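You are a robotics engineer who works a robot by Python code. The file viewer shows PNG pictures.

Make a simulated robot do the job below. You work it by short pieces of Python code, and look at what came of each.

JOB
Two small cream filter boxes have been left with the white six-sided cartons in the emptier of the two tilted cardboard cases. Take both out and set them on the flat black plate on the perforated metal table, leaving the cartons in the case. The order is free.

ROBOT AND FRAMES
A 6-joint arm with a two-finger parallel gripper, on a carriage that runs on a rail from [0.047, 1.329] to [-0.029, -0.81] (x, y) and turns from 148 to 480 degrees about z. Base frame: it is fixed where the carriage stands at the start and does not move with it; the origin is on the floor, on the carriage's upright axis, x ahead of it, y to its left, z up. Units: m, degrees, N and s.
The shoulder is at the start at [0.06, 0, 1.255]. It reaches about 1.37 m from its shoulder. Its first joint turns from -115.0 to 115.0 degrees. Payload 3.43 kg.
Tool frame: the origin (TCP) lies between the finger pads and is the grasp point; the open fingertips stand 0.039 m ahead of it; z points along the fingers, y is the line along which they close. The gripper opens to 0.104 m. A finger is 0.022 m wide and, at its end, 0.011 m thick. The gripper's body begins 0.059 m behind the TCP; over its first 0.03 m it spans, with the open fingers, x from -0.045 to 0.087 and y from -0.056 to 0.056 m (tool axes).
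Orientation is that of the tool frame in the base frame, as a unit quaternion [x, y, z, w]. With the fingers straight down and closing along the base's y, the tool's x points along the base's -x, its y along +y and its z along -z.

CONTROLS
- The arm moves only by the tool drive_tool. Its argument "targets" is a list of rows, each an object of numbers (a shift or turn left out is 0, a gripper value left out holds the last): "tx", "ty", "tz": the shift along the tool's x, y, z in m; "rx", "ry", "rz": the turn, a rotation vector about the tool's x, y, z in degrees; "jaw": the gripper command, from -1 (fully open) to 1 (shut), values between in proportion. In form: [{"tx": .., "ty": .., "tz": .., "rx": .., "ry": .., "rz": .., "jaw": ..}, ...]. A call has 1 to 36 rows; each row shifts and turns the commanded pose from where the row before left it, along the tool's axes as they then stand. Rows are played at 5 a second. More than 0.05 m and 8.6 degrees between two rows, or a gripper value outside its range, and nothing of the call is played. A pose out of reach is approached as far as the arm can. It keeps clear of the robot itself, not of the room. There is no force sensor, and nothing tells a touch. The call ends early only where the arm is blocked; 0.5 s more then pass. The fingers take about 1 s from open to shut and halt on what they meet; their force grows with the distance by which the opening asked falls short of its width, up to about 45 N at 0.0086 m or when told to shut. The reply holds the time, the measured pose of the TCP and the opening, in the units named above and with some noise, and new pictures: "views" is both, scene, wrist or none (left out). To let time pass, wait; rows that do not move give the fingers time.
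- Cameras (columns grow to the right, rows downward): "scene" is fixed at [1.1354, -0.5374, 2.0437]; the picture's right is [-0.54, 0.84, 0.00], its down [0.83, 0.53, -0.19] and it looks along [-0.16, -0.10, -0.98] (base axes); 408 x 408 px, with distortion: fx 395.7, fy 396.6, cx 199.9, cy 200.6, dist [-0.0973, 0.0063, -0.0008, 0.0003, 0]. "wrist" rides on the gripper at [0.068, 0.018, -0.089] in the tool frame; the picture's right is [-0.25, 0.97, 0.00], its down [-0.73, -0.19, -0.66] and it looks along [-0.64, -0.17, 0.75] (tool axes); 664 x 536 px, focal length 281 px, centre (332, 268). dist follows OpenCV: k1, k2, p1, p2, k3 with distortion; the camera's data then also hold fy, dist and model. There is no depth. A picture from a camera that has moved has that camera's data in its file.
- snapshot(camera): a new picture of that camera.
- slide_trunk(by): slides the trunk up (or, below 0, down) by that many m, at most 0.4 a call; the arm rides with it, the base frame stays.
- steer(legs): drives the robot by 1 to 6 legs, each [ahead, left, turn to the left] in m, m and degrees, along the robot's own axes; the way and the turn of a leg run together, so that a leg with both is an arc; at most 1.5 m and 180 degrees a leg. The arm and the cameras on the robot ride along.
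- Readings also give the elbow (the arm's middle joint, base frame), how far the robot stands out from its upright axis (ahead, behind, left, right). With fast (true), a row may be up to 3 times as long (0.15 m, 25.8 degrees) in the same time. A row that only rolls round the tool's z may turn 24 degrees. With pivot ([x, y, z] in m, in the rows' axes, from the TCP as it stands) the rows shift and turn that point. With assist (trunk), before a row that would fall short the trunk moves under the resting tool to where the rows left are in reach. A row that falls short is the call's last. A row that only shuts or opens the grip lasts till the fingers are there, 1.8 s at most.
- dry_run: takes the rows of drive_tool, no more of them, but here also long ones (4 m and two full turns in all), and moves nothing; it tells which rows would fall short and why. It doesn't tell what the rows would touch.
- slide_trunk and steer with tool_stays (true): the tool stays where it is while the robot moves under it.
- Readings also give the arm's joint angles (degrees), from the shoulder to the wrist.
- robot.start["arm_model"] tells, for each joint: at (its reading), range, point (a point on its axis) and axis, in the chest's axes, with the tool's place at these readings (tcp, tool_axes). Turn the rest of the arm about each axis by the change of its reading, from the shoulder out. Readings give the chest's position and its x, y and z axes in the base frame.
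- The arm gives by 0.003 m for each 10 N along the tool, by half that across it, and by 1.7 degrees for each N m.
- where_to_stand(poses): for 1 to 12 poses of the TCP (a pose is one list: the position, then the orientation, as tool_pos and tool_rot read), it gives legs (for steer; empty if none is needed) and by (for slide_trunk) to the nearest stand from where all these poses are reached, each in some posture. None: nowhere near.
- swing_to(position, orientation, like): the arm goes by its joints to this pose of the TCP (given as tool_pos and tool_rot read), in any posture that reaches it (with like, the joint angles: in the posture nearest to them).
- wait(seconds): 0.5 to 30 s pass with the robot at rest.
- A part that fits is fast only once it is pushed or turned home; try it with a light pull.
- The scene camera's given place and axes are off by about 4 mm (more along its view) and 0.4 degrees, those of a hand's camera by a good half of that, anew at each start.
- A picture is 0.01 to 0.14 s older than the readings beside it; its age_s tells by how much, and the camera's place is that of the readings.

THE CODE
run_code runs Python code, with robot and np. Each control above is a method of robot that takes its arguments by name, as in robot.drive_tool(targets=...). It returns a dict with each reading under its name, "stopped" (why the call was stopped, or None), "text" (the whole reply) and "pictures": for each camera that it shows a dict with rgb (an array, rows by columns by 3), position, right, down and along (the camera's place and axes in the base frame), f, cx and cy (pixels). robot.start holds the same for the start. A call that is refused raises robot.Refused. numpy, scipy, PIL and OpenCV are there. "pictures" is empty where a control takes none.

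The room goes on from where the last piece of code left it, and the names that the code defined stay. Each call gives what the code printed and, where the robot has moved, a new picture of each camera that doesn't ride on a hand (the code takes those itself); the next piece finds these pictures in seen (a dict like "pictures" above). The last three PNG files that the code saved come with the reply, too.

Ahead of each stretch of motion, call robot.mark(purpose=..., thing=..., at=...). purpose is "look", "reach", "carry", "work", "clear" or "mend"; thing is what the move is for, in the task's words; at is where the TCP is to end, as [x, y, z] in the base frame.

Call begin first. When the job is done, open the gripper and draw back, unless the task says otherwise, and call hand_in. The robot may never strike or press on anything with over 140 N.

Request:
begin()

```text
The code runs in /workdir/runs/start0.
time: 0.0
tool_pos: [0.8412, 0.1312, 1.115]
tool_rot: [0.0, 1.0, 0.001, 0.0]
opening: 0.1039
joint angles: [-9.5, 45.4, 0.0, 104.9, 0.0, 29.7, 9.5]
elbow: [0.5797, 0.0833, 1.7069]
trunk travel left (down, up): [-0.87, 0.12]
robot x, y, heading: [-0.0004, -0.0014, -0.0]
stands out: [0.907, 0.301, 1.564, 1.044]
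chest position: [0.0006, 0.0006, 1.2546]
chest axes: [[1.0, 0.0, 0.0], [0.0, 1.0, 0.0], [0.0, 0.0, 1.0]]
at 0 s; pictures: scene
```

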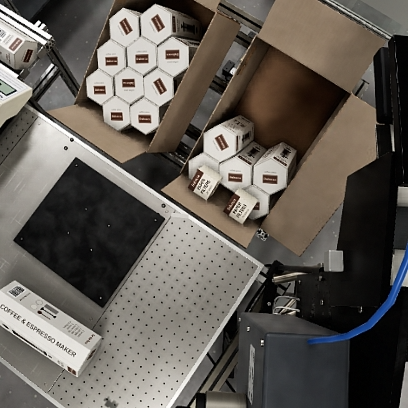

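```python
import numpy as np, cv2
from PIL import Image
print(robot.start.keys())
print(robot.start['text'])
print(robot.start['arm_model'])
for k,v in robot.start['pictures'].items():
    print(k,{a:b for a,b in v.items() if a!='rgb'})
s=robot.snapshot(camera='scene')
w=robot.snapshot(camera='wrist')
print(s['text']); print(w['text'])
S0=s['pictures']['scene']; W0=w['pictures']['wrist']
print({a:b for a,b in W0.items() if a!='rgb'})
Image.fromarray(S0['rgb']).resize((1224,1224),Image.LANCZOS).save('s0.png')
Image.fromarray(W0['rgb']).resize((1328,1072),Image.LANCZOS).save('w0.png')
```

```text
dict_keys(['stopped', 'text', 'time', 'tool_pos', 'tool_rot', 'opening', 'joint angles', 'elbow', 'trunk travel left (down, up)', 'robot x, y, heading', 'stands out', 'chest position', 'chest axes', 'pictures', 'arm_model'])
time: 0.0
tool_pos: [0.8412, 0.1312, 1.115]
tool_rot: [0.0, 1.0, 0.001, 0.0]
opening: 0.1039
joint angles: [-9.5, 45.4, 0.0, 104.9, 0.0, 29.7, 9.5]
elbow: [0.5797, 0.0833, 1.7069]
trunk travel left (down, up): [-0.87, 0.12]
robot x, y, heading: [-0.0004, -0.0014, -0.0]
stands out: [0.907, 0.301, 1.564, 1.044]
chest position: [0.0006, 0.0006, 1.2546]
chest axes: [[1.0, 0.0, 0.0], [0.0, 1.0, 0.0], [0.0, 0.0, 1.0]]
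{'at': [-9.49, 45.44, 0.0, 104.9, -0.01, 29.66, 9.5], 'range': [[-112.0, 112.0], [-18.0, 155.0], [0.0, 0.0], [2.0, 147.0], [-164.0, 164.0], [-115.0, 115.0], [-172.0, 172.0]], 'point': [[0.06, 0.0, -0.1], [0.06, 0.0, 0.0], [0.2055, 0.0243, 0.1452], [0.577, 0.0865, 0.4511], [0.6886, 0.1051, 0.3461], [0.8413, 0.1307, 0.0743], [0.8413, 0.1307, 0.0043]], 'axis': [[0.0, 0.0, -1.0], [-0.1649, 0.9863, 0.0], [0.0, 0.0, 0.0], [-0.1649, 0.9863, 0.0], [0.4881, 0.0816, -0.869], [-0.1651, 0.9863, -0.0001], [0.0, -0.0001, -1.0]], 'slides': [False, False, False, False, False, False, False], 'tcp': [0.8413, 0.1306, -0.1402], 'tool_axes': [[-1.0, 0.0, 0.0], [0.0, 1.0, -0.0001], [0.0, -0.0001, -1.0]]}
scene {'position': array([ 1.1354, -0.5374,  2.0437]), 'right': array([-0.5366,  0.8438,  0.    ]), 'down': array([ 0.8284,  0.5267, -0.1907]), 'along': array([-0.1609, -0.1023, -0.9816]), 'f': 395.7, 'cx': 199.9, 'cy': 200.6, 'fy': 396.6, 'dist': array([-0.0973,  0.0063, -0.0008,  0.0003,  0.    ]), 'model': 'radial', 'age_s': 0.138}
wrist {'position': array([0.7732, 0.1479, 1.2039]), 'right': array([2.535e-01, 9.674e-01, 1.000e-04]), 'down': array([ 0.7293, -0.1912,  0.6569]), 'along': array([ 0.6355, -0.1664, -0.7539]), 'f': 281.4, 'cx': 332.0, 'cy': 268.0, 'age_s': 0.13}
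taken
taken
{'position': array([0.7732, 0.1479, 1.2039]), 'right': array([2.535e-01, 9.674e-01, 1.000e-04]), 'down': array([ 0.7293, -0.1912,  0.6569]), 'along': array([ 0.6355, -0.1664, -0.7539]), 'f': 281.4, 'cx': 332.0, 'cy': 268.0, 'age_s': 0.13}
at 0 s; pictures: s0.png, w0.png
```

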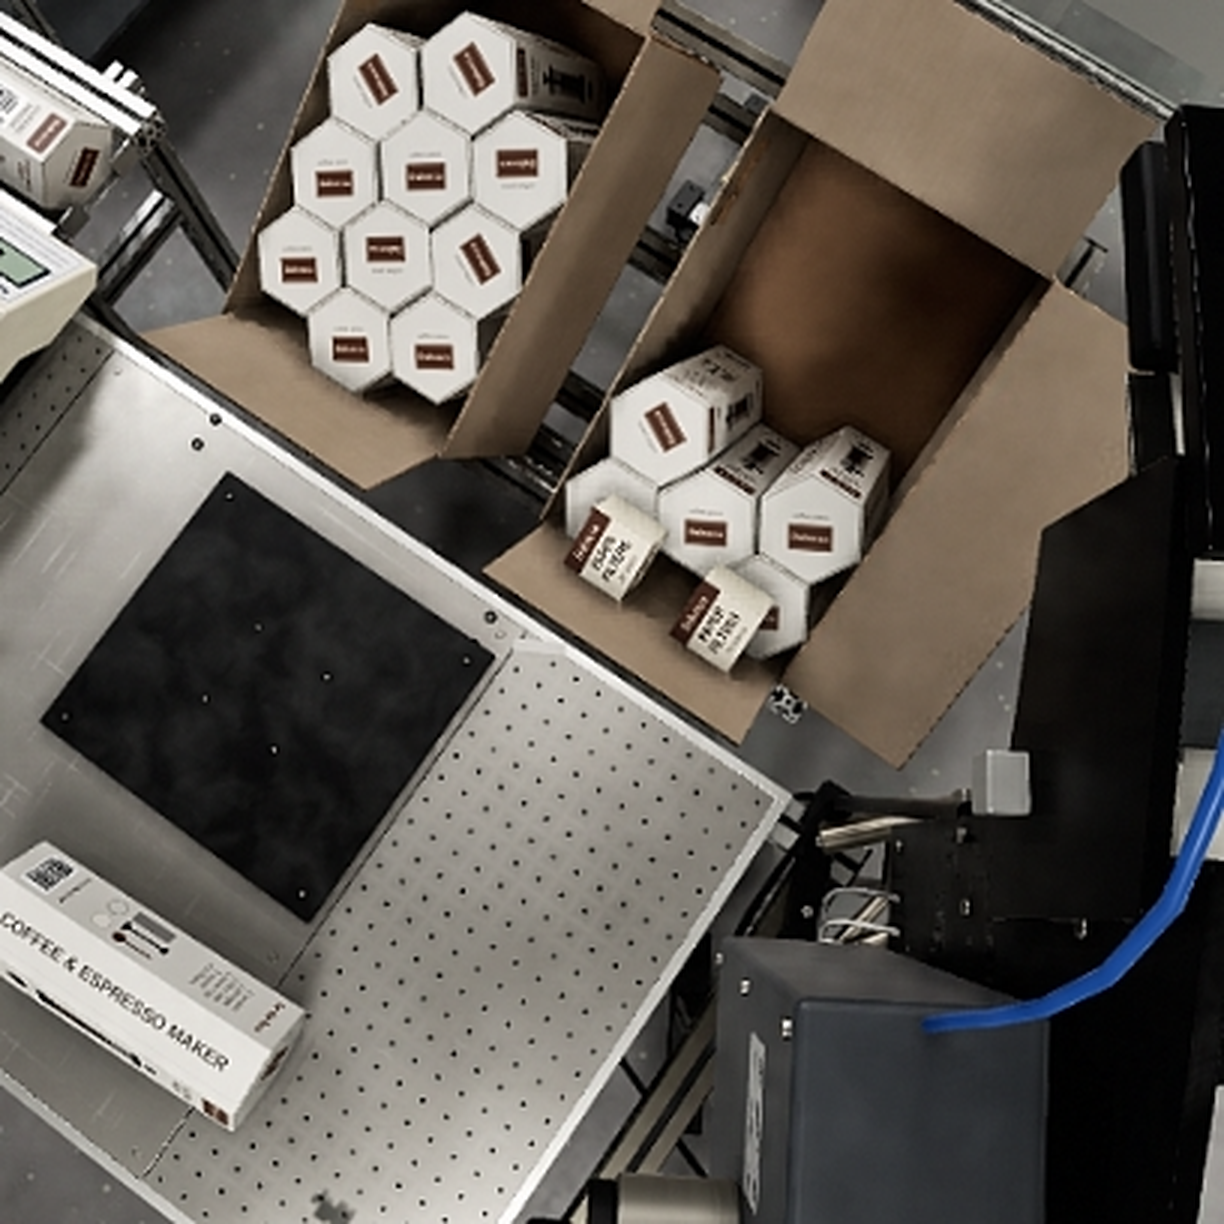

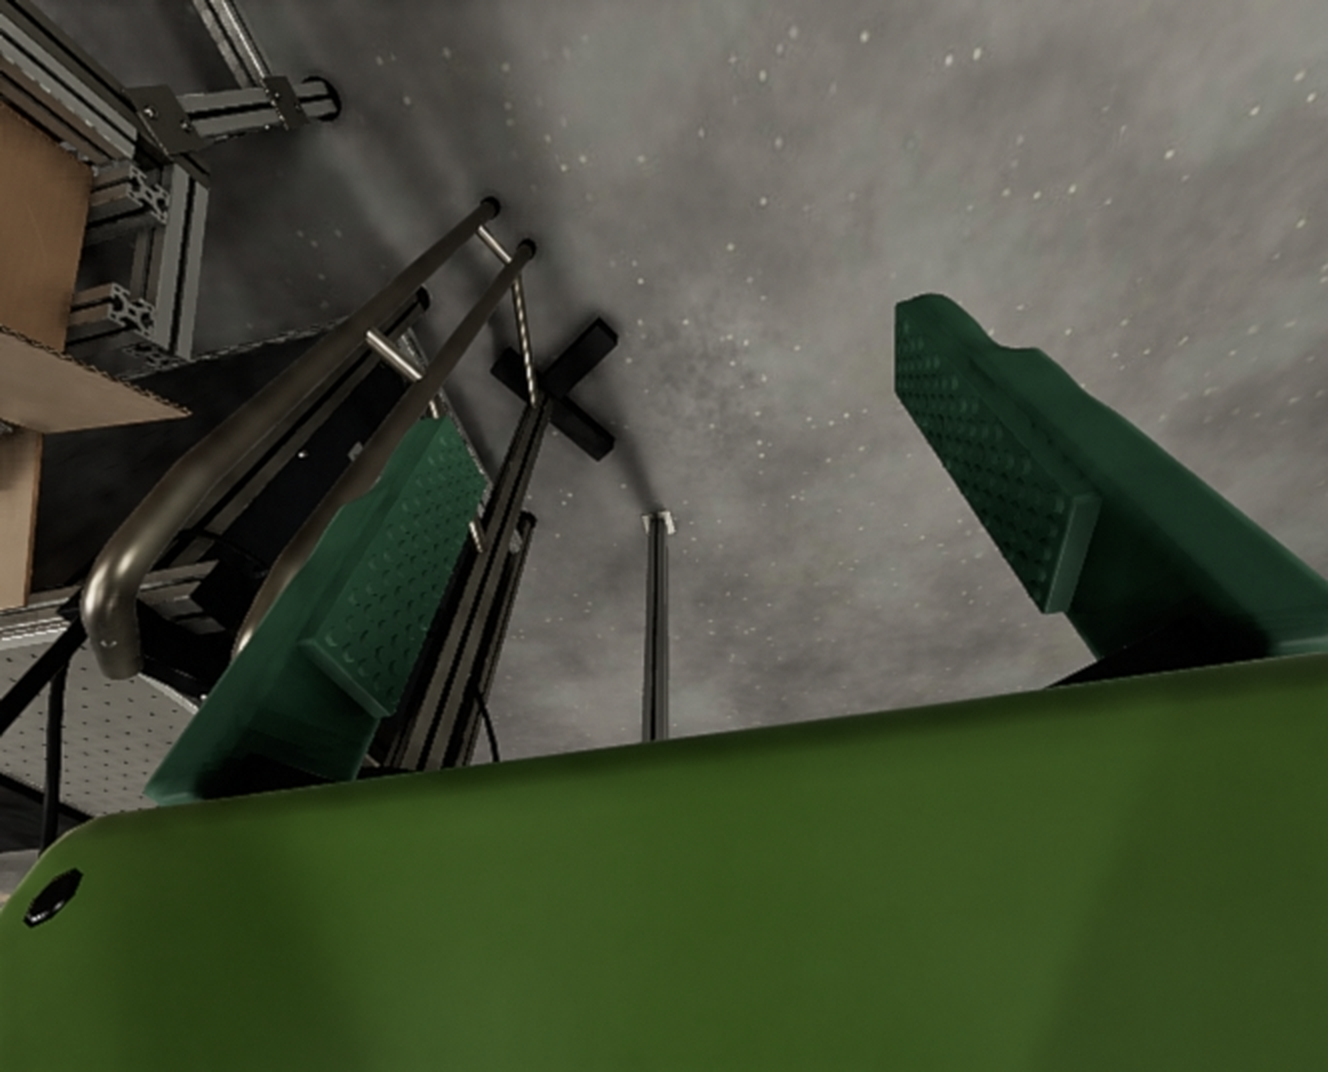

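```python
def avg(cam,n=8):
    ps=[robot.snapshot(camera=cam)['pictures'][cam] for _ in range(n)]
    p=dict(ps[-1]); p['rgb']=np.mean([q['rgb'].astype(float) for q in ps],0); return p
def gam(a,g): return (255*(np.clip(a,0,255)/255.)**g).astype(np.uint8)
def crop(p,x0,y0,x1,y1,k,name,g=1.0,grid=0):
    a=gam(p['rgb'][y0:y1,x0:x1].astype(float),g)
    a=cv2.resize(a,None,fx=k,fy=k,interpolation=cv2.INTER_CUBIC)
    if grid:
        for x in range((x0//grid+1)*grid,x1,grid):
            X=int((x-x0+.5)*k); cv2.line(a,(X,0),(X,10),(255,255,0),1); cv2.putText(a,str(x),(X-12,22),0,0.4,(255,255,0),1)
        for y in range((y0//grid+1)*grid,y1,grid):
            Y=int((y-y0+.5)*k); cv2.line(a,(0,Y),(10,Y),(255,255,0),1); cv2.putText(a,str(y),(12,Y+4),0,0.4,(255,255,0),1)
    Image.fromarray(a).save(name); return a
S0=avg('scene',10); W0=avg('wrist',6)
crop(S0,0,0,408,408,3,'a.png',0.5,20)
crop(S0,150,100,310,260,8,'b.png',0.9,10)
crop(W0,0,0,332,440,3,'c.png',0.55,20)
```

```text
at 0 s; pictures: a.png, b.png, c.png
```

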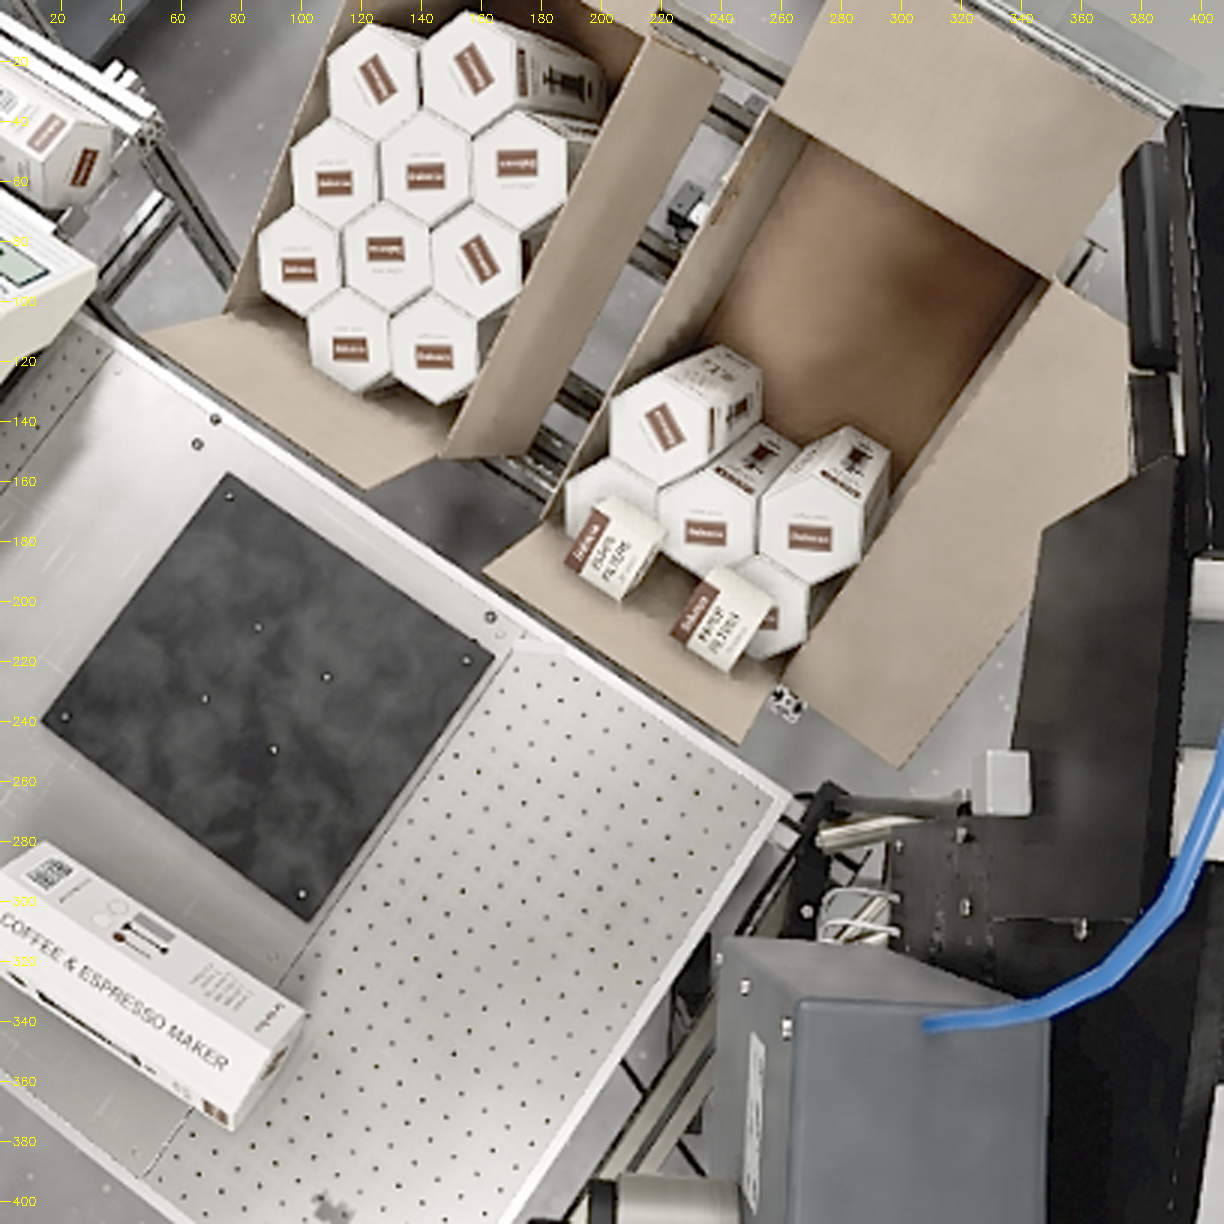

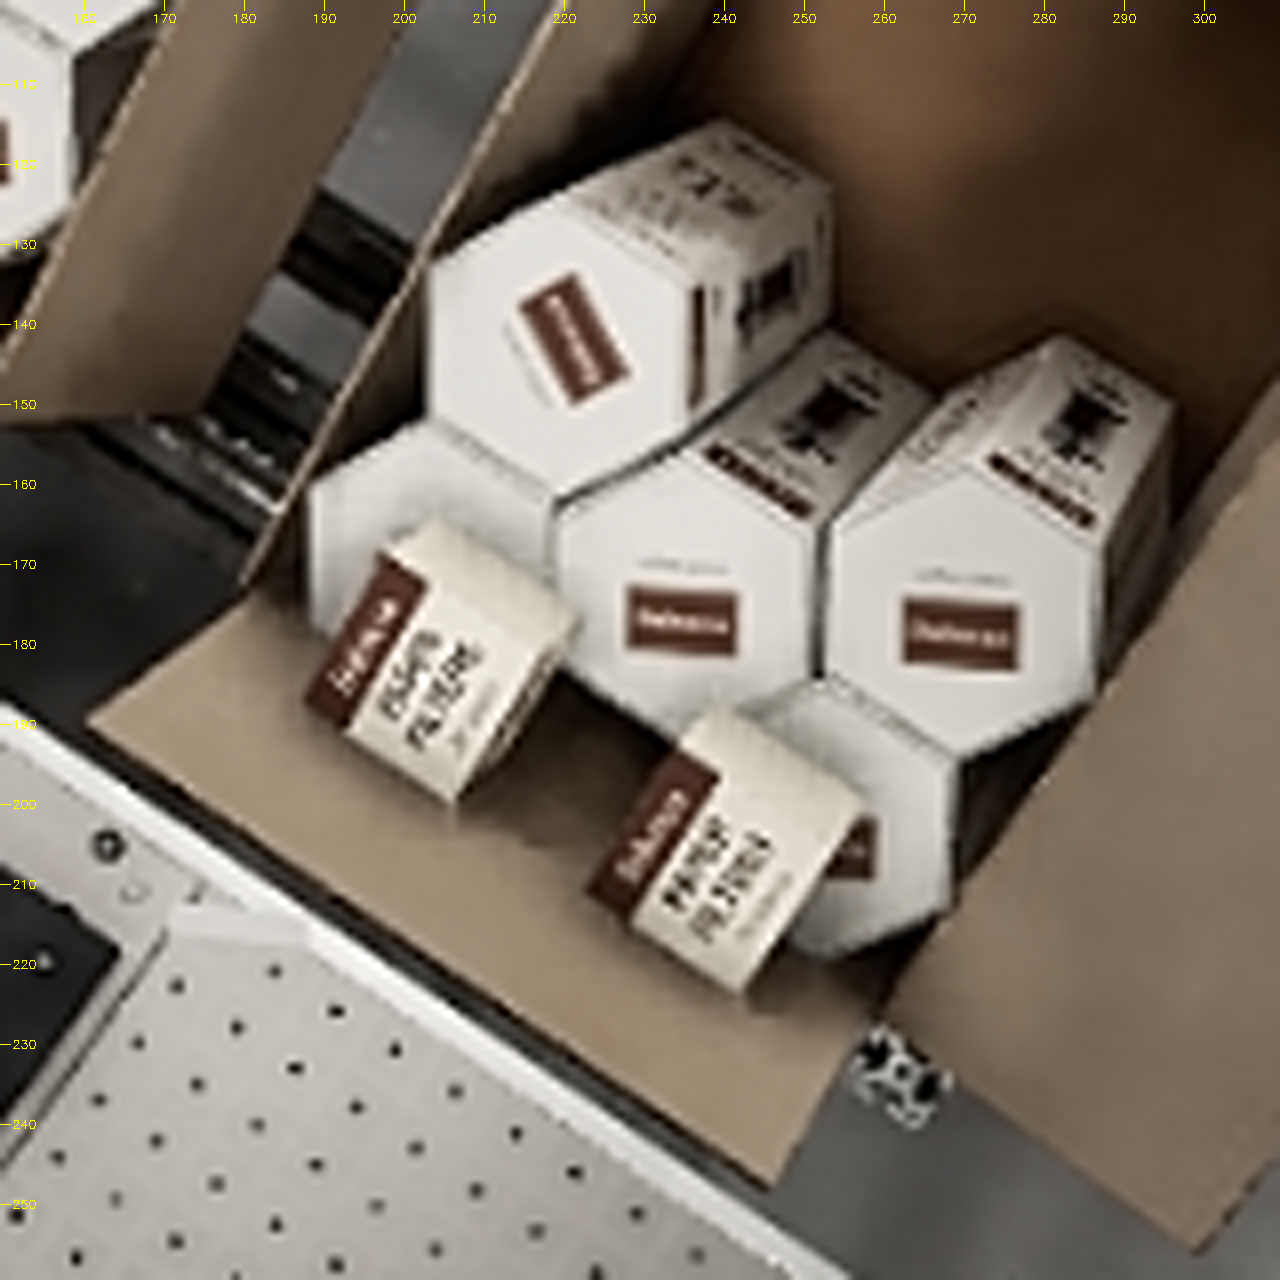

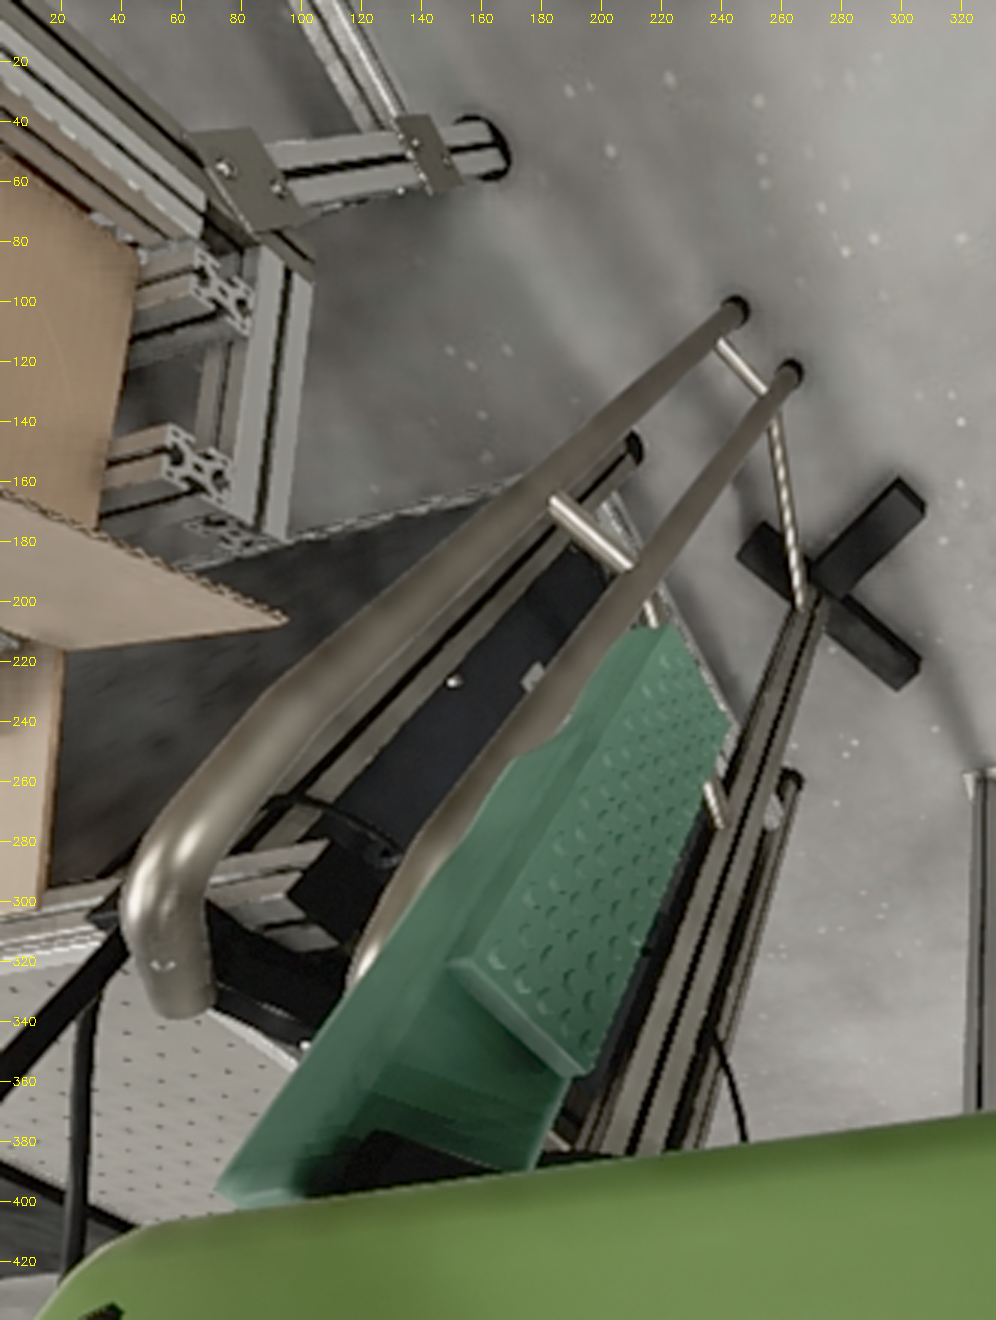

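```python
np.set_printoptions(precision=4,suppress=True,linewidth=150)
from scipy.spatial.transform import Rotation as Rot
from scipy.optimize import least_squares
def KD(p):
    return np.array([[p['f'],0,p['cx']],[0,p.get('fy',p['f']),p['cy']],[0,0,1.]]), np.array(p.get('dist',np.zeros(5)),float)
def RC(p):
    R=np.array([p['right'],p['down'],p['along']],float)
    U,_,V=np.linalg.svd(R); return U@V
def ray(p,u,v):
    K,D=KD(p); x,y=cv2.undistortPoints(np.array([[[u,v]]],float),K,D)[0,0]
    d=RC(p).T@np.array([x,y,1]); return d/np.linalg.norm(d)
def atz(p,u,v,z):
    d=ray(p,u,v); o=np.array(p['position']); return o+d*(z-o[2])/d[2]
def proj(p,X):
    K,D=KD(p); X=np.atleast_2d(X).astype(float); c=(X-p['position'])@RC(p).T
    return cv2.projectPoints(c,np.zeros(3),np.zeros(3),K,D)[0][:,0]
def tri(*obs):
    A=np.zeros((3,3));b=np.zeros(3)
    for p,u,v in obs:
        d=ray(p,u,v);M=np.eye(3)-np.outer(d,d);A+=M;b+=M@p['position']
    X=np.linalg.solve(A,b)
    return X,[np.round(proj(p,X)[0]-[u,v],1) for p,u,v in obs]
print('flap',tri((S0,299,255.5),(W0,95.5,206)))
print('front flap corner',tri((S0,246,248),(W0,15,301)))
print('case corner',tri((S0,259,226),(W0,21,216)))
print('profile',tri((S0,262,234),(W0,66,155)),tri((S0,262,234),(W0,73,97)))
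for n,uv in dict(t1=(244,102),t2=(263,123),cross=(272,194),leg=(210,149),leg2=(263,259),pole=(328,260),foot=(160,49)).items():
    print(n,atz(W0,*uv,0))
for z in (0.7,0.8,0.9):
    print(z,[atz(S0,*uv,z) for uv in [(76,157),(164.5,218),(102,307),(14,240),(264,265)]])
```

```text
flap (array([ 0.9034, -0.3054,  0.7677]), [array([ 0.2, -1.1]), array([2.2, 1.4])])
front flap corner (array([ 0.9874, -0.4697,  0.8758]), [array([ 0.2, -1.2]), array([2.7, 1. ])])
case corner (array([ 0.8888, -0.4634,  0.7568]), [array([ 0.3, -1. ]), array([2.2, 1.2])])
profile (array([ 0.8576, -0.435 ,  0.6029]), [array([ 2. , -6.5]), array([13.1,  9.6])]) (array([ 0.8032, -0.4277,  0.4783]), [array([  5.6, -13.1]), array([25.5, 24.4])])
t1 [ 0.9061 -0.2277  0.    ]
t2 [ 0.9909 -0.1883  0.    ]
cross [ 1.2794 -0.2709  0.    ]
leg [ 1.0266 -0.4413  0.    ]
leg2 [ 1.6276 -0.4696  0.    ]
pole [ 1.7255 -0.1244  0.    ]
foot [ 0.6904 -0.4315  0.    ]
0.7 [array([ 1.0192, -1.1361,  0.7   ]), array([ 1.0316, -0.7474,  0.7   ]), array([ 1.3943, -0.7593,  0.7   ]), array([ 1.3794, -1.1477,  0.7   ]), array([ 0.9854, -0.3767,  0.7   ])]
0.8 [array([ 1.0279, -1.0916,  0.8   ]), array([ 1.0393, -0.7318,  0.8   ]), array([ 1.3751, -0.7428,  0.8   ]), array([ 1.3612, -1.1023,  0.8   ]), array([ 0.9966, -0.3887,  0.8   ])]
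0.9 [array([ 1.0365, -1.047 ,  0.9   ]), array([ 1.0471, -0.7162,  0.9   ]), array([ 1.3558, -0.7263,  0.9   ]), array([ 1.3431, -1.0569,  0.9   ]), array([ 1.0078, -0.4006,  0.9   ])]
at 0 s; pictures: none, as the robot has not moved
```

```python
from scipy.spatial.transform import Slerp
R0=Rot.from_quat([0,1,0,0])
cur=dict(p=np.array(robot.start['tool_pos']),R=Rot.from_quat(robot.start['tool_rot']),jaw=-1.0)
def upd(r):
    cur['p']=np.array(r['tool_pos']);cur['R']=Rot.from_quat(r['tool_rot']);cur['r']=r
def rows_from(poses,p=None,R=None):
    p=cur['p'] if p is None else p; R=cur['R'] if R is None else R; rows=[]
    for q,Q,j in poses:
        t=R.inv().apply(q-p); rv=np.degrees((R.inv()*Q).as_rotvec())
        row=dict(tx=t[0],ty=t[1],tz=t[2],rx=rv[0],ry=rv[1],rz=rv[2])
        if j is not None: row['jaw']=j
        rows.append({k:float(v) for k,v in row.items()}); p,R=q,Q
    return rows
def path(wps,step=0.045,ang=7.5,blend=0.04,end_slow=0.25,start_slow=0.4):
    # wps: list of (pos,Rot,jaw); corner-blended path, eased at both ends
    P=[cur['p']]+[np.array(w[0],float) for w in wps]; Q=[cur['R']]+[w[1] for w in wps]
    J=[cur['jaw']]
    for w in wps: J.append(J[-1] if w[2] is None else w[2])
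    L=[max(np.linalg.norm(P[i+1]-P[i])/step,np.degrees((Q[i].inv()*Q[i+1]).magnitude())/ang,1e-3) for i in range(len(wps))]
    s=np.r_[0,np.cumsum(L)]; sl=Slerp(s,Rot.concatenate(Q)); P=np.array(P)
    def pos(t): return np.array([np.interp(t,s,P[:,k]) for k in range(3)])
    def spos(t):
        h=min(blend/step,t,s[-1]-t)
        return np.mean([pos(t+u*h) for u in np.linspace(-1,1,9)],0)
    ts=[];t=0
    while t<s[-1]:
        v=min(1,start_slow+0.6*t,end_slow+0.45*(s[-1]-t)); t+=v; ts.append(t)
    ts=np.array(ts)*s[-1]/ts[-1]; ts=np.clip(ts,0,s[-1])
    return [(spos(t),sl(t),float(np.interp(t,s,J))) for t in ts]
def go(wps,views='none',dry=False,**kw):
    ps=path(wps,**kw); rows=rows_from(ps)
    if dry:
        r=robot.dry_run(targets=rows); print(len(rows),r['text']); return r
    assert len(rows)<=36,len(rows)
    r=robot.drive_tool(targets=rows,views=views); upd(r); cur['jaw']=ps[-1][2]
    print(len(rows),'rows; stopped:',r['stopped']); print(r['text']); return r
def camof(p,R):
    M=R.as_matrix()
    return dict(position=p+M@[0.068,0.018,-0.089],right=M@[-0.2535,0.9674,0],down=M@[-0.7293,-0.1912,-0.6569],along=M@[-0.6355,-0.1664,0.7539],f=281.4,cx=332,cy=268)
print('tube top',tri((S0,274,279),(W0,57,335)))
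az=np.radians(-70); axis=np.array([np.sin(az),-np.cos(az),0])
RL=Rot.from_rotvec(axis*np.radians(68))*R0; PL=np.array([0.66,0.08,1.27])
print('z',RL.apply([0,0,1]),'wrist',PL-0.2145*RL.apply([0,0,1]))
c=camof(PL,RL); print(c)
for uv in [(385,40),(390,200),(345,180),(265,333),(408,408)]:
    print(uv,[np.round(proj(c,atz(S0,*uv,z))[0]) for z in (1.15,1.3,1.5,1.7,1.9)])
print(proj(c,[[0.93,-0.66,0.85],[0.5,-0.6,1.0],[0.4,-0.4,1.5]]))
go([(PL,RL,None)],dry=True)
```

```text
tube top (array([ 1.0263, -0.3639,  0.9385]), [array([ 0.1, -1.6]), array([3.1, 1.2])])
z [ 0.3171 -0.8713 -0.3746] wrist [0.592  0.2669 1.3504]
{'position': array([0.5724, 0.1519, 1.2661]), 'right': array([ 0.4294,  0.4841, -0.7625]), 'down': array([0.4292, 0.6333, 0.6439]), 'along': array([ 0.7946, -0.6036,  0.0641]), 'f': 281.4, 'cx': 332, 'cy': 268}
(385, 40) [array([ -81., -506.]), array([ 17., -87.]), array([ 70., 144.]), array([ 97., 259.]), array([113., 328.])]
(390, 200) [array([308.,  76.]), array([246., 170.]), array([194., 251.]), array([159., 304.]), array([135., 341.])]
(345, 180) [array([282.,  71.]), array([236., 154.]), array([192., 234.]), array([160., 292.]), array([135., 337.])]
(265, 333) [array([368., 216.]), array([320., 244.]), array([261., 280.]), array([206., 312.]), array([155., 342.])]
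(408, 408) [array([470., 308.]), array([380., 322.]), array([286., 336.]), array([214., 348.]), array([156., 357.])]
[[ 361.2347   31.3826]
 [ 189.394  -235.3954]
 [-360.1597  -95.6139]]
11 would fall short: row 8, 9, 10, 11 (row 8: the arm would meet the robot's body; short by 0.028 m and 7.0 degrees; no clear posture reaches the last pose from here; it does with the tool turned by [24.0, 14.0, -12.0] degrees about the base axes; with assist the robot looks for a place from which the rows are in reach)
at 0 s; pictures: scene
```

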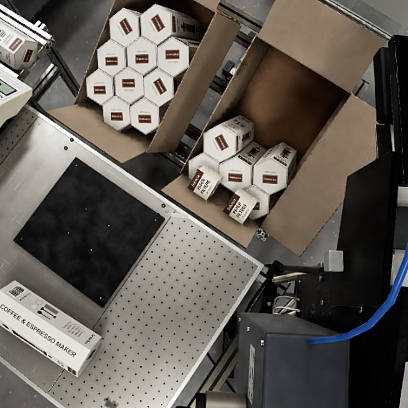

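```python
def dry(p,R):
    r=robot.dry_run(targets=rows_from(path([(np.array(p,float),R,None)]))); return r['text']
def tiltR(azd,t):
    az=np.radians(azd); return Rot.from_rotvec(np.array([np.sin(az),-np.cos(az),0])*np.radians(t))*R0
for p in ([0.7,0.13,1.115],[0.6,0.1,1.115],[0.5,0.1,1.115],[0.4,0.1,1.115],[0.55,0.1,1.25]):
    print(p,dry(p,R0))
for p in ([0.66,0.08,1.27],[0.75,0.08,1.27],[0.8,0.1,1.2]):
    for a,t in ((-70,68),(-70,55),(-45,60),(-20,60)):
        print(p,a,t,dry(p,tiltR(a,t))[:170])
```

```text
[0.7, 0.13, 1.115] every row is in reach
[0.6, 0.1, 1.115] every row is in reach
[0.5, 0.1, 1.115] would fall short: row 9, 10 (row 9: joint 3 at its end (1 is at the shoulder); short by 0.004 m and 0.0 degrees; the last pose is in reach with the trunk moved by -0.1 m; with assist the robot looks for a place from which the rows are in reach)
[0.4, 0.1, 1.115] would fall short: row 9, 10, 11, 12 (row 9: joint 3 at its end (1 is at the shoulder); short by 0.03 m and 0.0 degrees; the last pose is in reach with the trunk moved by -0.25 m; with assist the robot looks for a place from which the rows are in reach)
[0.55, 0.1, 1.25] every row is in reach
[0.66, 0.08, 1.27] -70 68 would fall short: row 8, 9, 10, 11 (row 8: the arm would meet the robot's body; short by 0.028 m and 7.0 degrees; no clear posture reaches the last pose from here; it doe
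[0.66, 0.08, 1.27] -70 55 would fall short: row 8, 9, 10 (row 8: the arm would meet the robot's body; short by 0.028 m and 6.0 degrees; no clear posture reaches the last pose from here; it does wi
[0.66, 0.08, 1.27] -45 60 would fall short: row 8, 9, 10 (row 8: the arm would meet the robot's body; short by 0.016 m and 4.0 degrees; no clear posture reaches the last pose from here; it does wi
[0.66, 0.08, 1.27] -20 60 would fall short: row 10 (row 10: joint 3 at its end (1 is at the shoulder); short by 0.006 m and 1.0 degrees; the last pose is in reach with the trunk moved by -0.05 m; 
[0.75, 0.08, 1.27] -70 68 would fall short: row 9, 10, 11 (row 9: the arm would meet the robot's body; short by 0.018 m and 7.0 degrees; no clear posture reaches the last pose from here; it does w
[0.75, 0.08, 1.27] -70 55 every row is in reach
[0.75, 0.08, 1.27] -45 60 every row is in reach
[0.75, 0.08, 1.27] -20 60 every row is in reach
[0.8, 0.1, 1.2] -70 68 would fall short: row 9, 10, 11 (row 9: the arm would meet the robot's body; short by 0.009 m and 7.0 degrees; no clear posture reaches the last pose from here; it does w
[0.8, 0.1, 1.2] -70 55 every row is in reach
[0.8, 0.1, 1.2] -45 60 every row is in reach
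[0.8, 0.1, 1.2] -20 60 every row is in reach
at 0 s; pictures: scene
```

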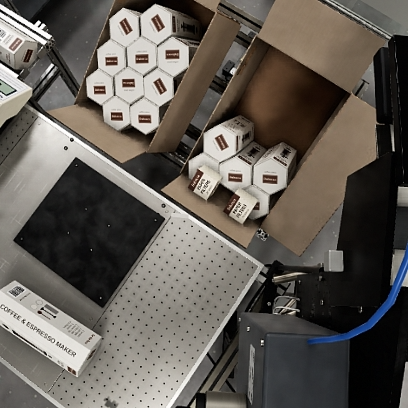

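```python
def yp(yaw,pitch): return Rot.from_euler('z',yaw,degrees=True)*Rot.from_euler('y',-pitch,degrees=True)*R0
for PL,RL in [(np.array([0.68,0.06,1.32]),yp(-50,55)),(np.array([0.66,0.06,1.30]),yp(-55,55))]:
    print('z',RL.apply([0,0,1]),'wrist',PL-0.2145*RL.apply([0,0,1]),np.degrees((R0.inv()*RL).magnitude()))
    c=camof(PL,RL); print(c['position'],c['along'])
    for uv in [(385,40),(390,200),(345,180),(265,333)]:
        print(uv,[np.round(proj(c,atz(S0,*uv,z))[0]) for z in (1.15,1.3,1.5,1.7,1.9)])
    print(np.round(proj(c,[[0.93,-0.66,0.85],[0.5,-0.6,1.0],[0.4,-0.4,1.5]])))
    print(dry(PL,RL))
```

```text
z [ 0.5265 -0.6275 -0.5736] wrist [0.5671 0.1946 1.443 ] 72.99075918596188
[0.6219 0.1573 1.3153] [ 0.5038 -0.8593  0.0882]
(385, 40) [array([-75., 205.]), array([ 80., 287.]), array([214., 358.]), array([303., 405.]), array([366., 438.])]
(390, 200) [array([235., 144.]), array([287., 243.]), array([334., 330.]), array([365., 390.]), array([388., 432.])]
(345, 180) [array([230., 170.]), array([276., 247.]), array([322., 324.]), array([357., 383.]), array([385., 429.])]
(265, 333) [array([395., 160.]), array([396., 223.]), array([398., 297.]), array([399., 362.]), array([400., 419.])]
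[[244.  97.]
 [ 55. 140.]
 [ 15. 449.]]
every row is in reach
z [ 0.4698 -0.671  -0.5736] wrist [0.5592 0.2039 1.423 ] 76.22725923093765
[0.6106 0.162  1.2953] [ 0.427  -0.8999  0.0882]
(385, 40) [array([  6., 216.]), array([131., 288.]), array([248., 355.]), array([330., 402.]), array([392., 437.])]
(390, 200) [array([271., 156.]), array([319., 248.]), array([362., 332.]), array([392., 390.]), array([414., 433.])]
(345, 180) [array([265., 178.]), array([307., 250.]), array([350., 325.]), array([384., 383.]), array([411., 430.])]
(265, 333) [array([426., 161.]), array([426., 224.]), array([426., 299.]), array([427., 363.]), array([427., 420.])]
[[275. 101.]
 [107. 151.]
 [ 81. 432.]]
would fall short: row 11, 12 (row 11: the arm would meet the robot's body; short by 0.009 m and 2.0 degrees; no clear posture reaches the last pose from here; it does with the tool turned by [5.0, 11.0, -9.0] degrees about the base axes; with assist the robot looks for a place from which the rows are in reach)
at 0 s; pictures: scene
```

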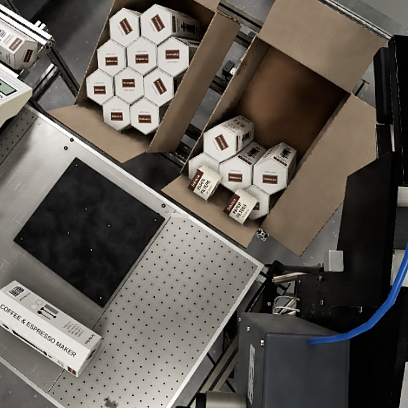

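```python
PL,RL=np.array([0.68,0.07,1.32]),yp(-50,55)
print(dry(PL,RL))
robot.mark(purpose='look',thing='the way to the emptier cardboard case',at=PL.tolist())
r=go([(PL,RL,None)])
W1=avg('wrist',5)
a=gam(W1['rgb'],0.65); Image.fromarray(cv2.resize(a,None,fx=2,fy=2,interpolation=cv2.INTER_CUBIC)[::-1,::-1]).save('a.png')
crop(W1,0,0,664,460,2,'b.png',0.65,20)
```

```text
would fall short: row 11, 12 (row 11: the arm would meet the robot's body; short by 0.006 m and 2.0 degrees; no clear posture reaches the last pose from here; it does with the tool turned by [4.0, 11.0, -9.0] degrees about the base axes; with assist the robot looks for a place from which the rows are in reach)
12 rows; stopped: None
time: 3.1
tool_pos: [0.6877, 0.0718, 1.3123]
tool_rot: [0.36, 0.819, -0.188, 0.405]
opening: 0.1039
joint angles: [-21.3, 26.1, 0.0, 133.0, -93.2, 48.7, 152.4]
elbow: [0.3805, 0.1239, 1.8555]
out of reach, approached as far as the arm can: row 12 (row 12: the arm would meet the robot's body; short by 0.009 m and 2.0 degrees)
joints allow a turn about the tool's z of: [20.0, -320.0]
trunk travel left (down, up): [-0.87, 0.12]
robot x, y, heading: [-0.0004, -0.0014, -0.0]
stands out: [0.759, 0.301, 1.564, 1.044]
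chest position: [0.0007, 0.0008, 1.2546]
chest axes: [[1.0, 0.0, -0.0001], [0.0, 1.0, -0.0001], [0.0001, 0.0001, 1.0]]
at 3 s; pictures: scene, a.png, b.png
```

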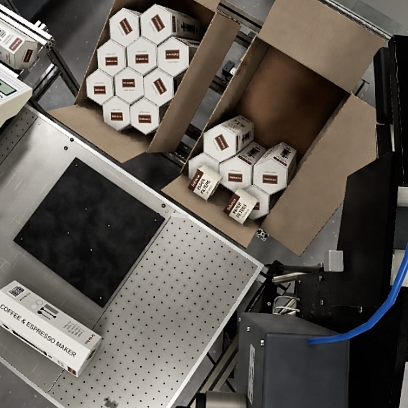

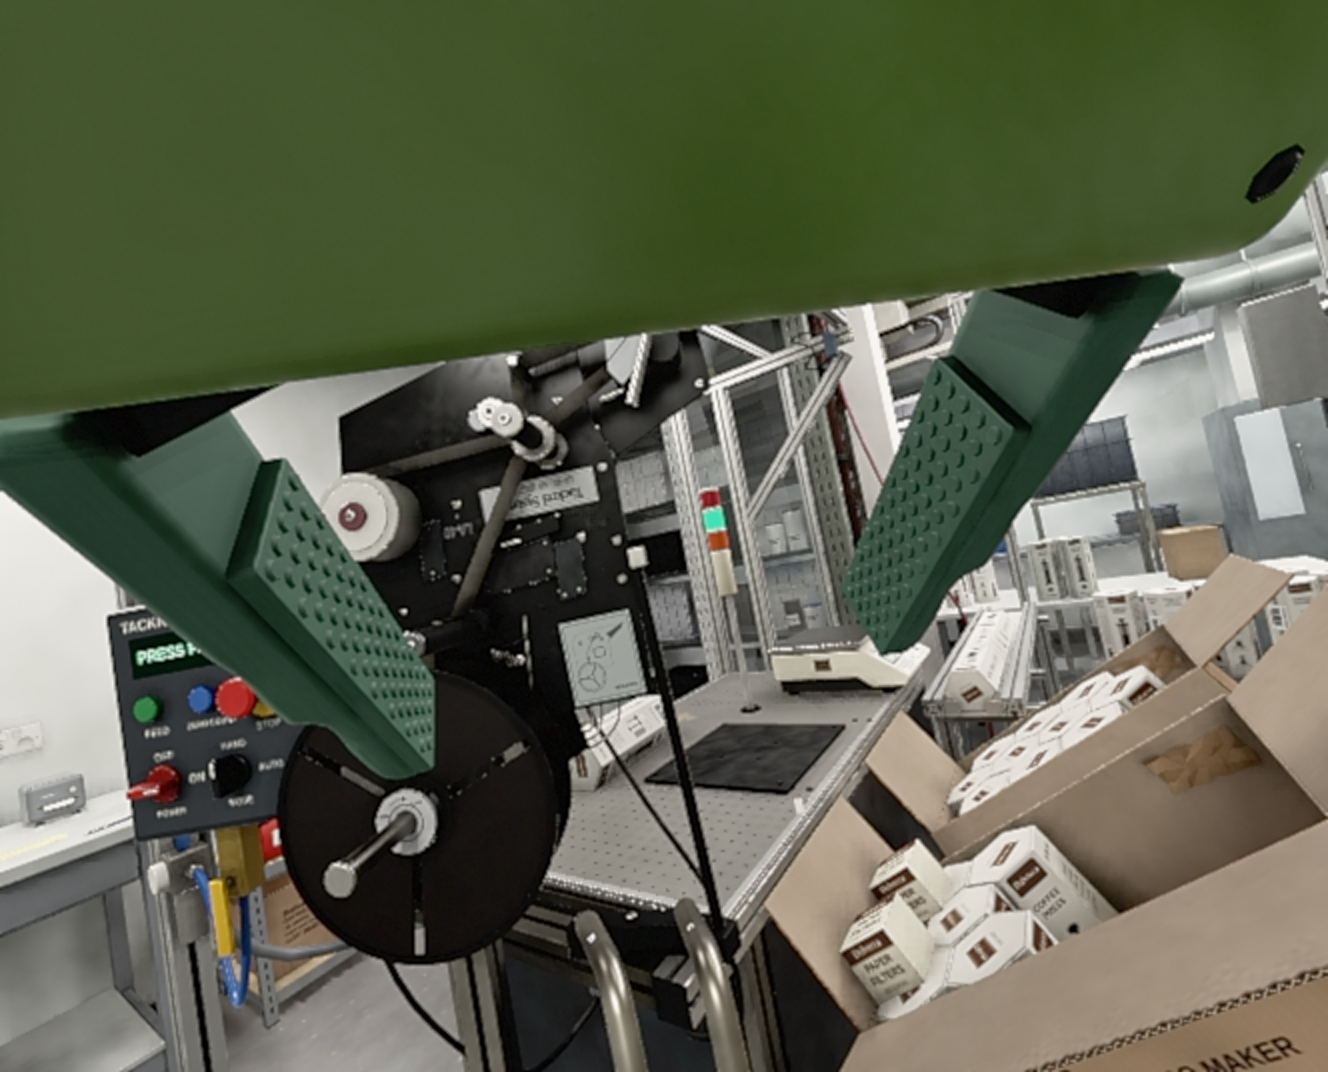

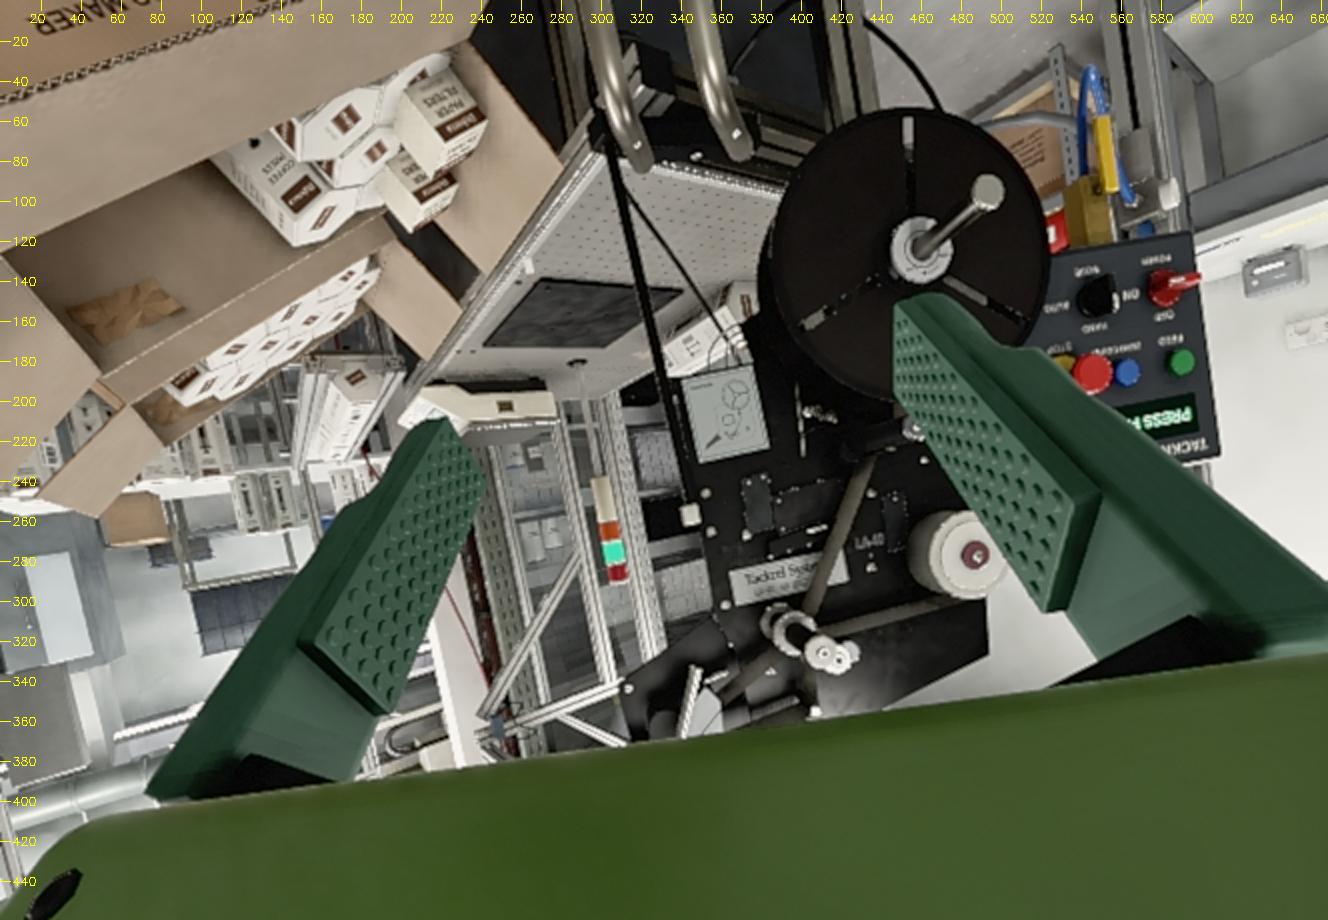

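```python
print({a:b for a,b in W1.items() if a!='rgb'})
print('grey box',tri((S0,333,261),(W1,345,257)))
print('plate c1',tri((S0,347,177),(W1,357,307)))
print('plate c2',tri((S0,390,152),(W1,310,340)))
for uv in [(385,40),(376,52),(377,123),(390,152),(347,177),(408,200)]:
    print(uv,[(np.round(atz(S0,*uv,z)[:2],2).tolist(),np.round(proj(W1,atz(S0,*uv,z))[0]).tolist()) for z in (1.5,1.6,1.7,1.8)])
print('black plate')
for s_,w_ in [((76,157),(240.5,171)),((164.5,218),(269,139)),((102,307),(341,145)),((14,240),(301.5,174))]:
    print(tri((S0,*s_),(W1,*w_)))
print('back rim',tri((S0,258,37),(W1,47,189)),tri((S0,350,93),(W1,1,127)))
print('front flap',tri((S0,160.5,189.5),(W1,240,136)),tri((S0,246,248),(W1,280,81)))
print('front rim',tri((S0,180,172.5),(W1,191,107)),tri((S0,259,226),(W1,233,21)))
crop(W1,100,10,290,150,7,'a.png',0.9,10)
crop(W1,220,110,360,200,9,'b.png',0.8,10)
```

```text
{'position': array([0.6264, 0.1675, 1.3108]), 'right': array([0.8226, 0.5377, 0.1849]), 'down': array([-0.1868, -0.0515,  0.981 ]), 'along': array([ 0.537 , -0.8415,  0.058 ]), 'f': 281.4, 'cx': 332.0, 'cy': 268.0, 'age_s': 0.116}
grey box (array([ 0.9869, -0.3458,  1.3286]), [array([0.3, 2.9]), array([-2.3,  0.5])])
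plate c1 (array([ 0.9531, -0.3944,  1.4659]), [array([-0.6, 46.7]), array([-27. ,  12.4])])
plate c2 (array([ 0.8659, -0.3935,  1.5034]), [array([-5.9, 17.7]), array([-9.7,  7.6])])
(385, 40) [([0.67, -0.49], [197.0, 370.0]), ([0.76, -0.49], [246.0, 396.0]), ([0.84, -0.5], [287.0, 418.0]), ([0.93, -0.51], [321.0, 437.0])]
(376, 52) [([0.7, -0.49], [211.0, 364.0]), ([0.78, -0.5], [256.0, 392.0]), ([0.86, -0.51], [293.0, 415.0]), ([0.94, -0.52], [325.0, 435.0])]
(377, 123) [([0.81, -0.43], [267.0, 352.0]), ([0.87, -0.45], [297.0, 382.0]), ([0.93, -0.47], [322.0, 408.0]), ([0.99, -0.49], [344.0, 430.0])]
(390, 152) [([0.84, -0.4], [286.0, 351.0]), ([0.89, -0.42], [312.0, 382.0]), ([0.95, -0.45], [333.0, 408.0]), ([1.0, -0.47], [351.0, 430.0])]
(347, 177) [([0.9, -0.43], [307.0, 338.0]), ([0.95, -0.45], [325.0, 369.0]), ([0.99, -0.47], [342.0, 397.0]), ([1.03, -0.49], [356.0, 422.0])]
(408, 200) [([0.88, -0.34], [319.0, 348.0]), ([0.93, -0.38], [337.0, 380.0]), ([0.98, -0.41], [351.0, 407.0]), ([1.02, -0.45], [363.0, 430.0])]
black plate
(array([ 1.0349, -1.0497,  0.8956]), [array([ 0.1, -0.5]), array([ 0.3, -0.1])])
(array([ 1.044 , -0.7178,  0.9009]), [array([ 0.1, -1.2]), array([ 1. , -0.3])])
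(array([ 1.3522, -0.7283,  0.9023]), [array([-0.1, -1.4]), array([ 1. , -0.2])])
(array([ 1.3381, -1.0554,  0.9084]), [array([ 0.1, -1.4]), array([ 0.8, -0.2])])
back rim (array([ 0.4674, -0.7595,  1.0336]), [array([ 1.1, -2.2]), array([ 2.8, -1.6])]) (array([ 0.483 , -0.4517,  1.0321]), [array([ 0.1, -0.2]), array([ 0.5, -0.2])])
front flap (array([ 0.9726, -0.7827,  0.866 ]), [array([ 0.2, -1.9]), array([ 1.6, -0.6])]) (array([ 0.9874, -0.4694,  0.8683]), [array([-0., -1.]), array([ 1.1, -0.3])])
front rim (array([ 0.8571, -0.7863,  0.7739]), [array([ 1.7, -7.9]), array([ 8.3, -2.6])]) (array([ 0.8907, -0.4628,  0.755 ]), [array([ 0. , -0.3]), array([ 0.4, -0.1])])
at 3 s; pictures: a.png, b.png
```

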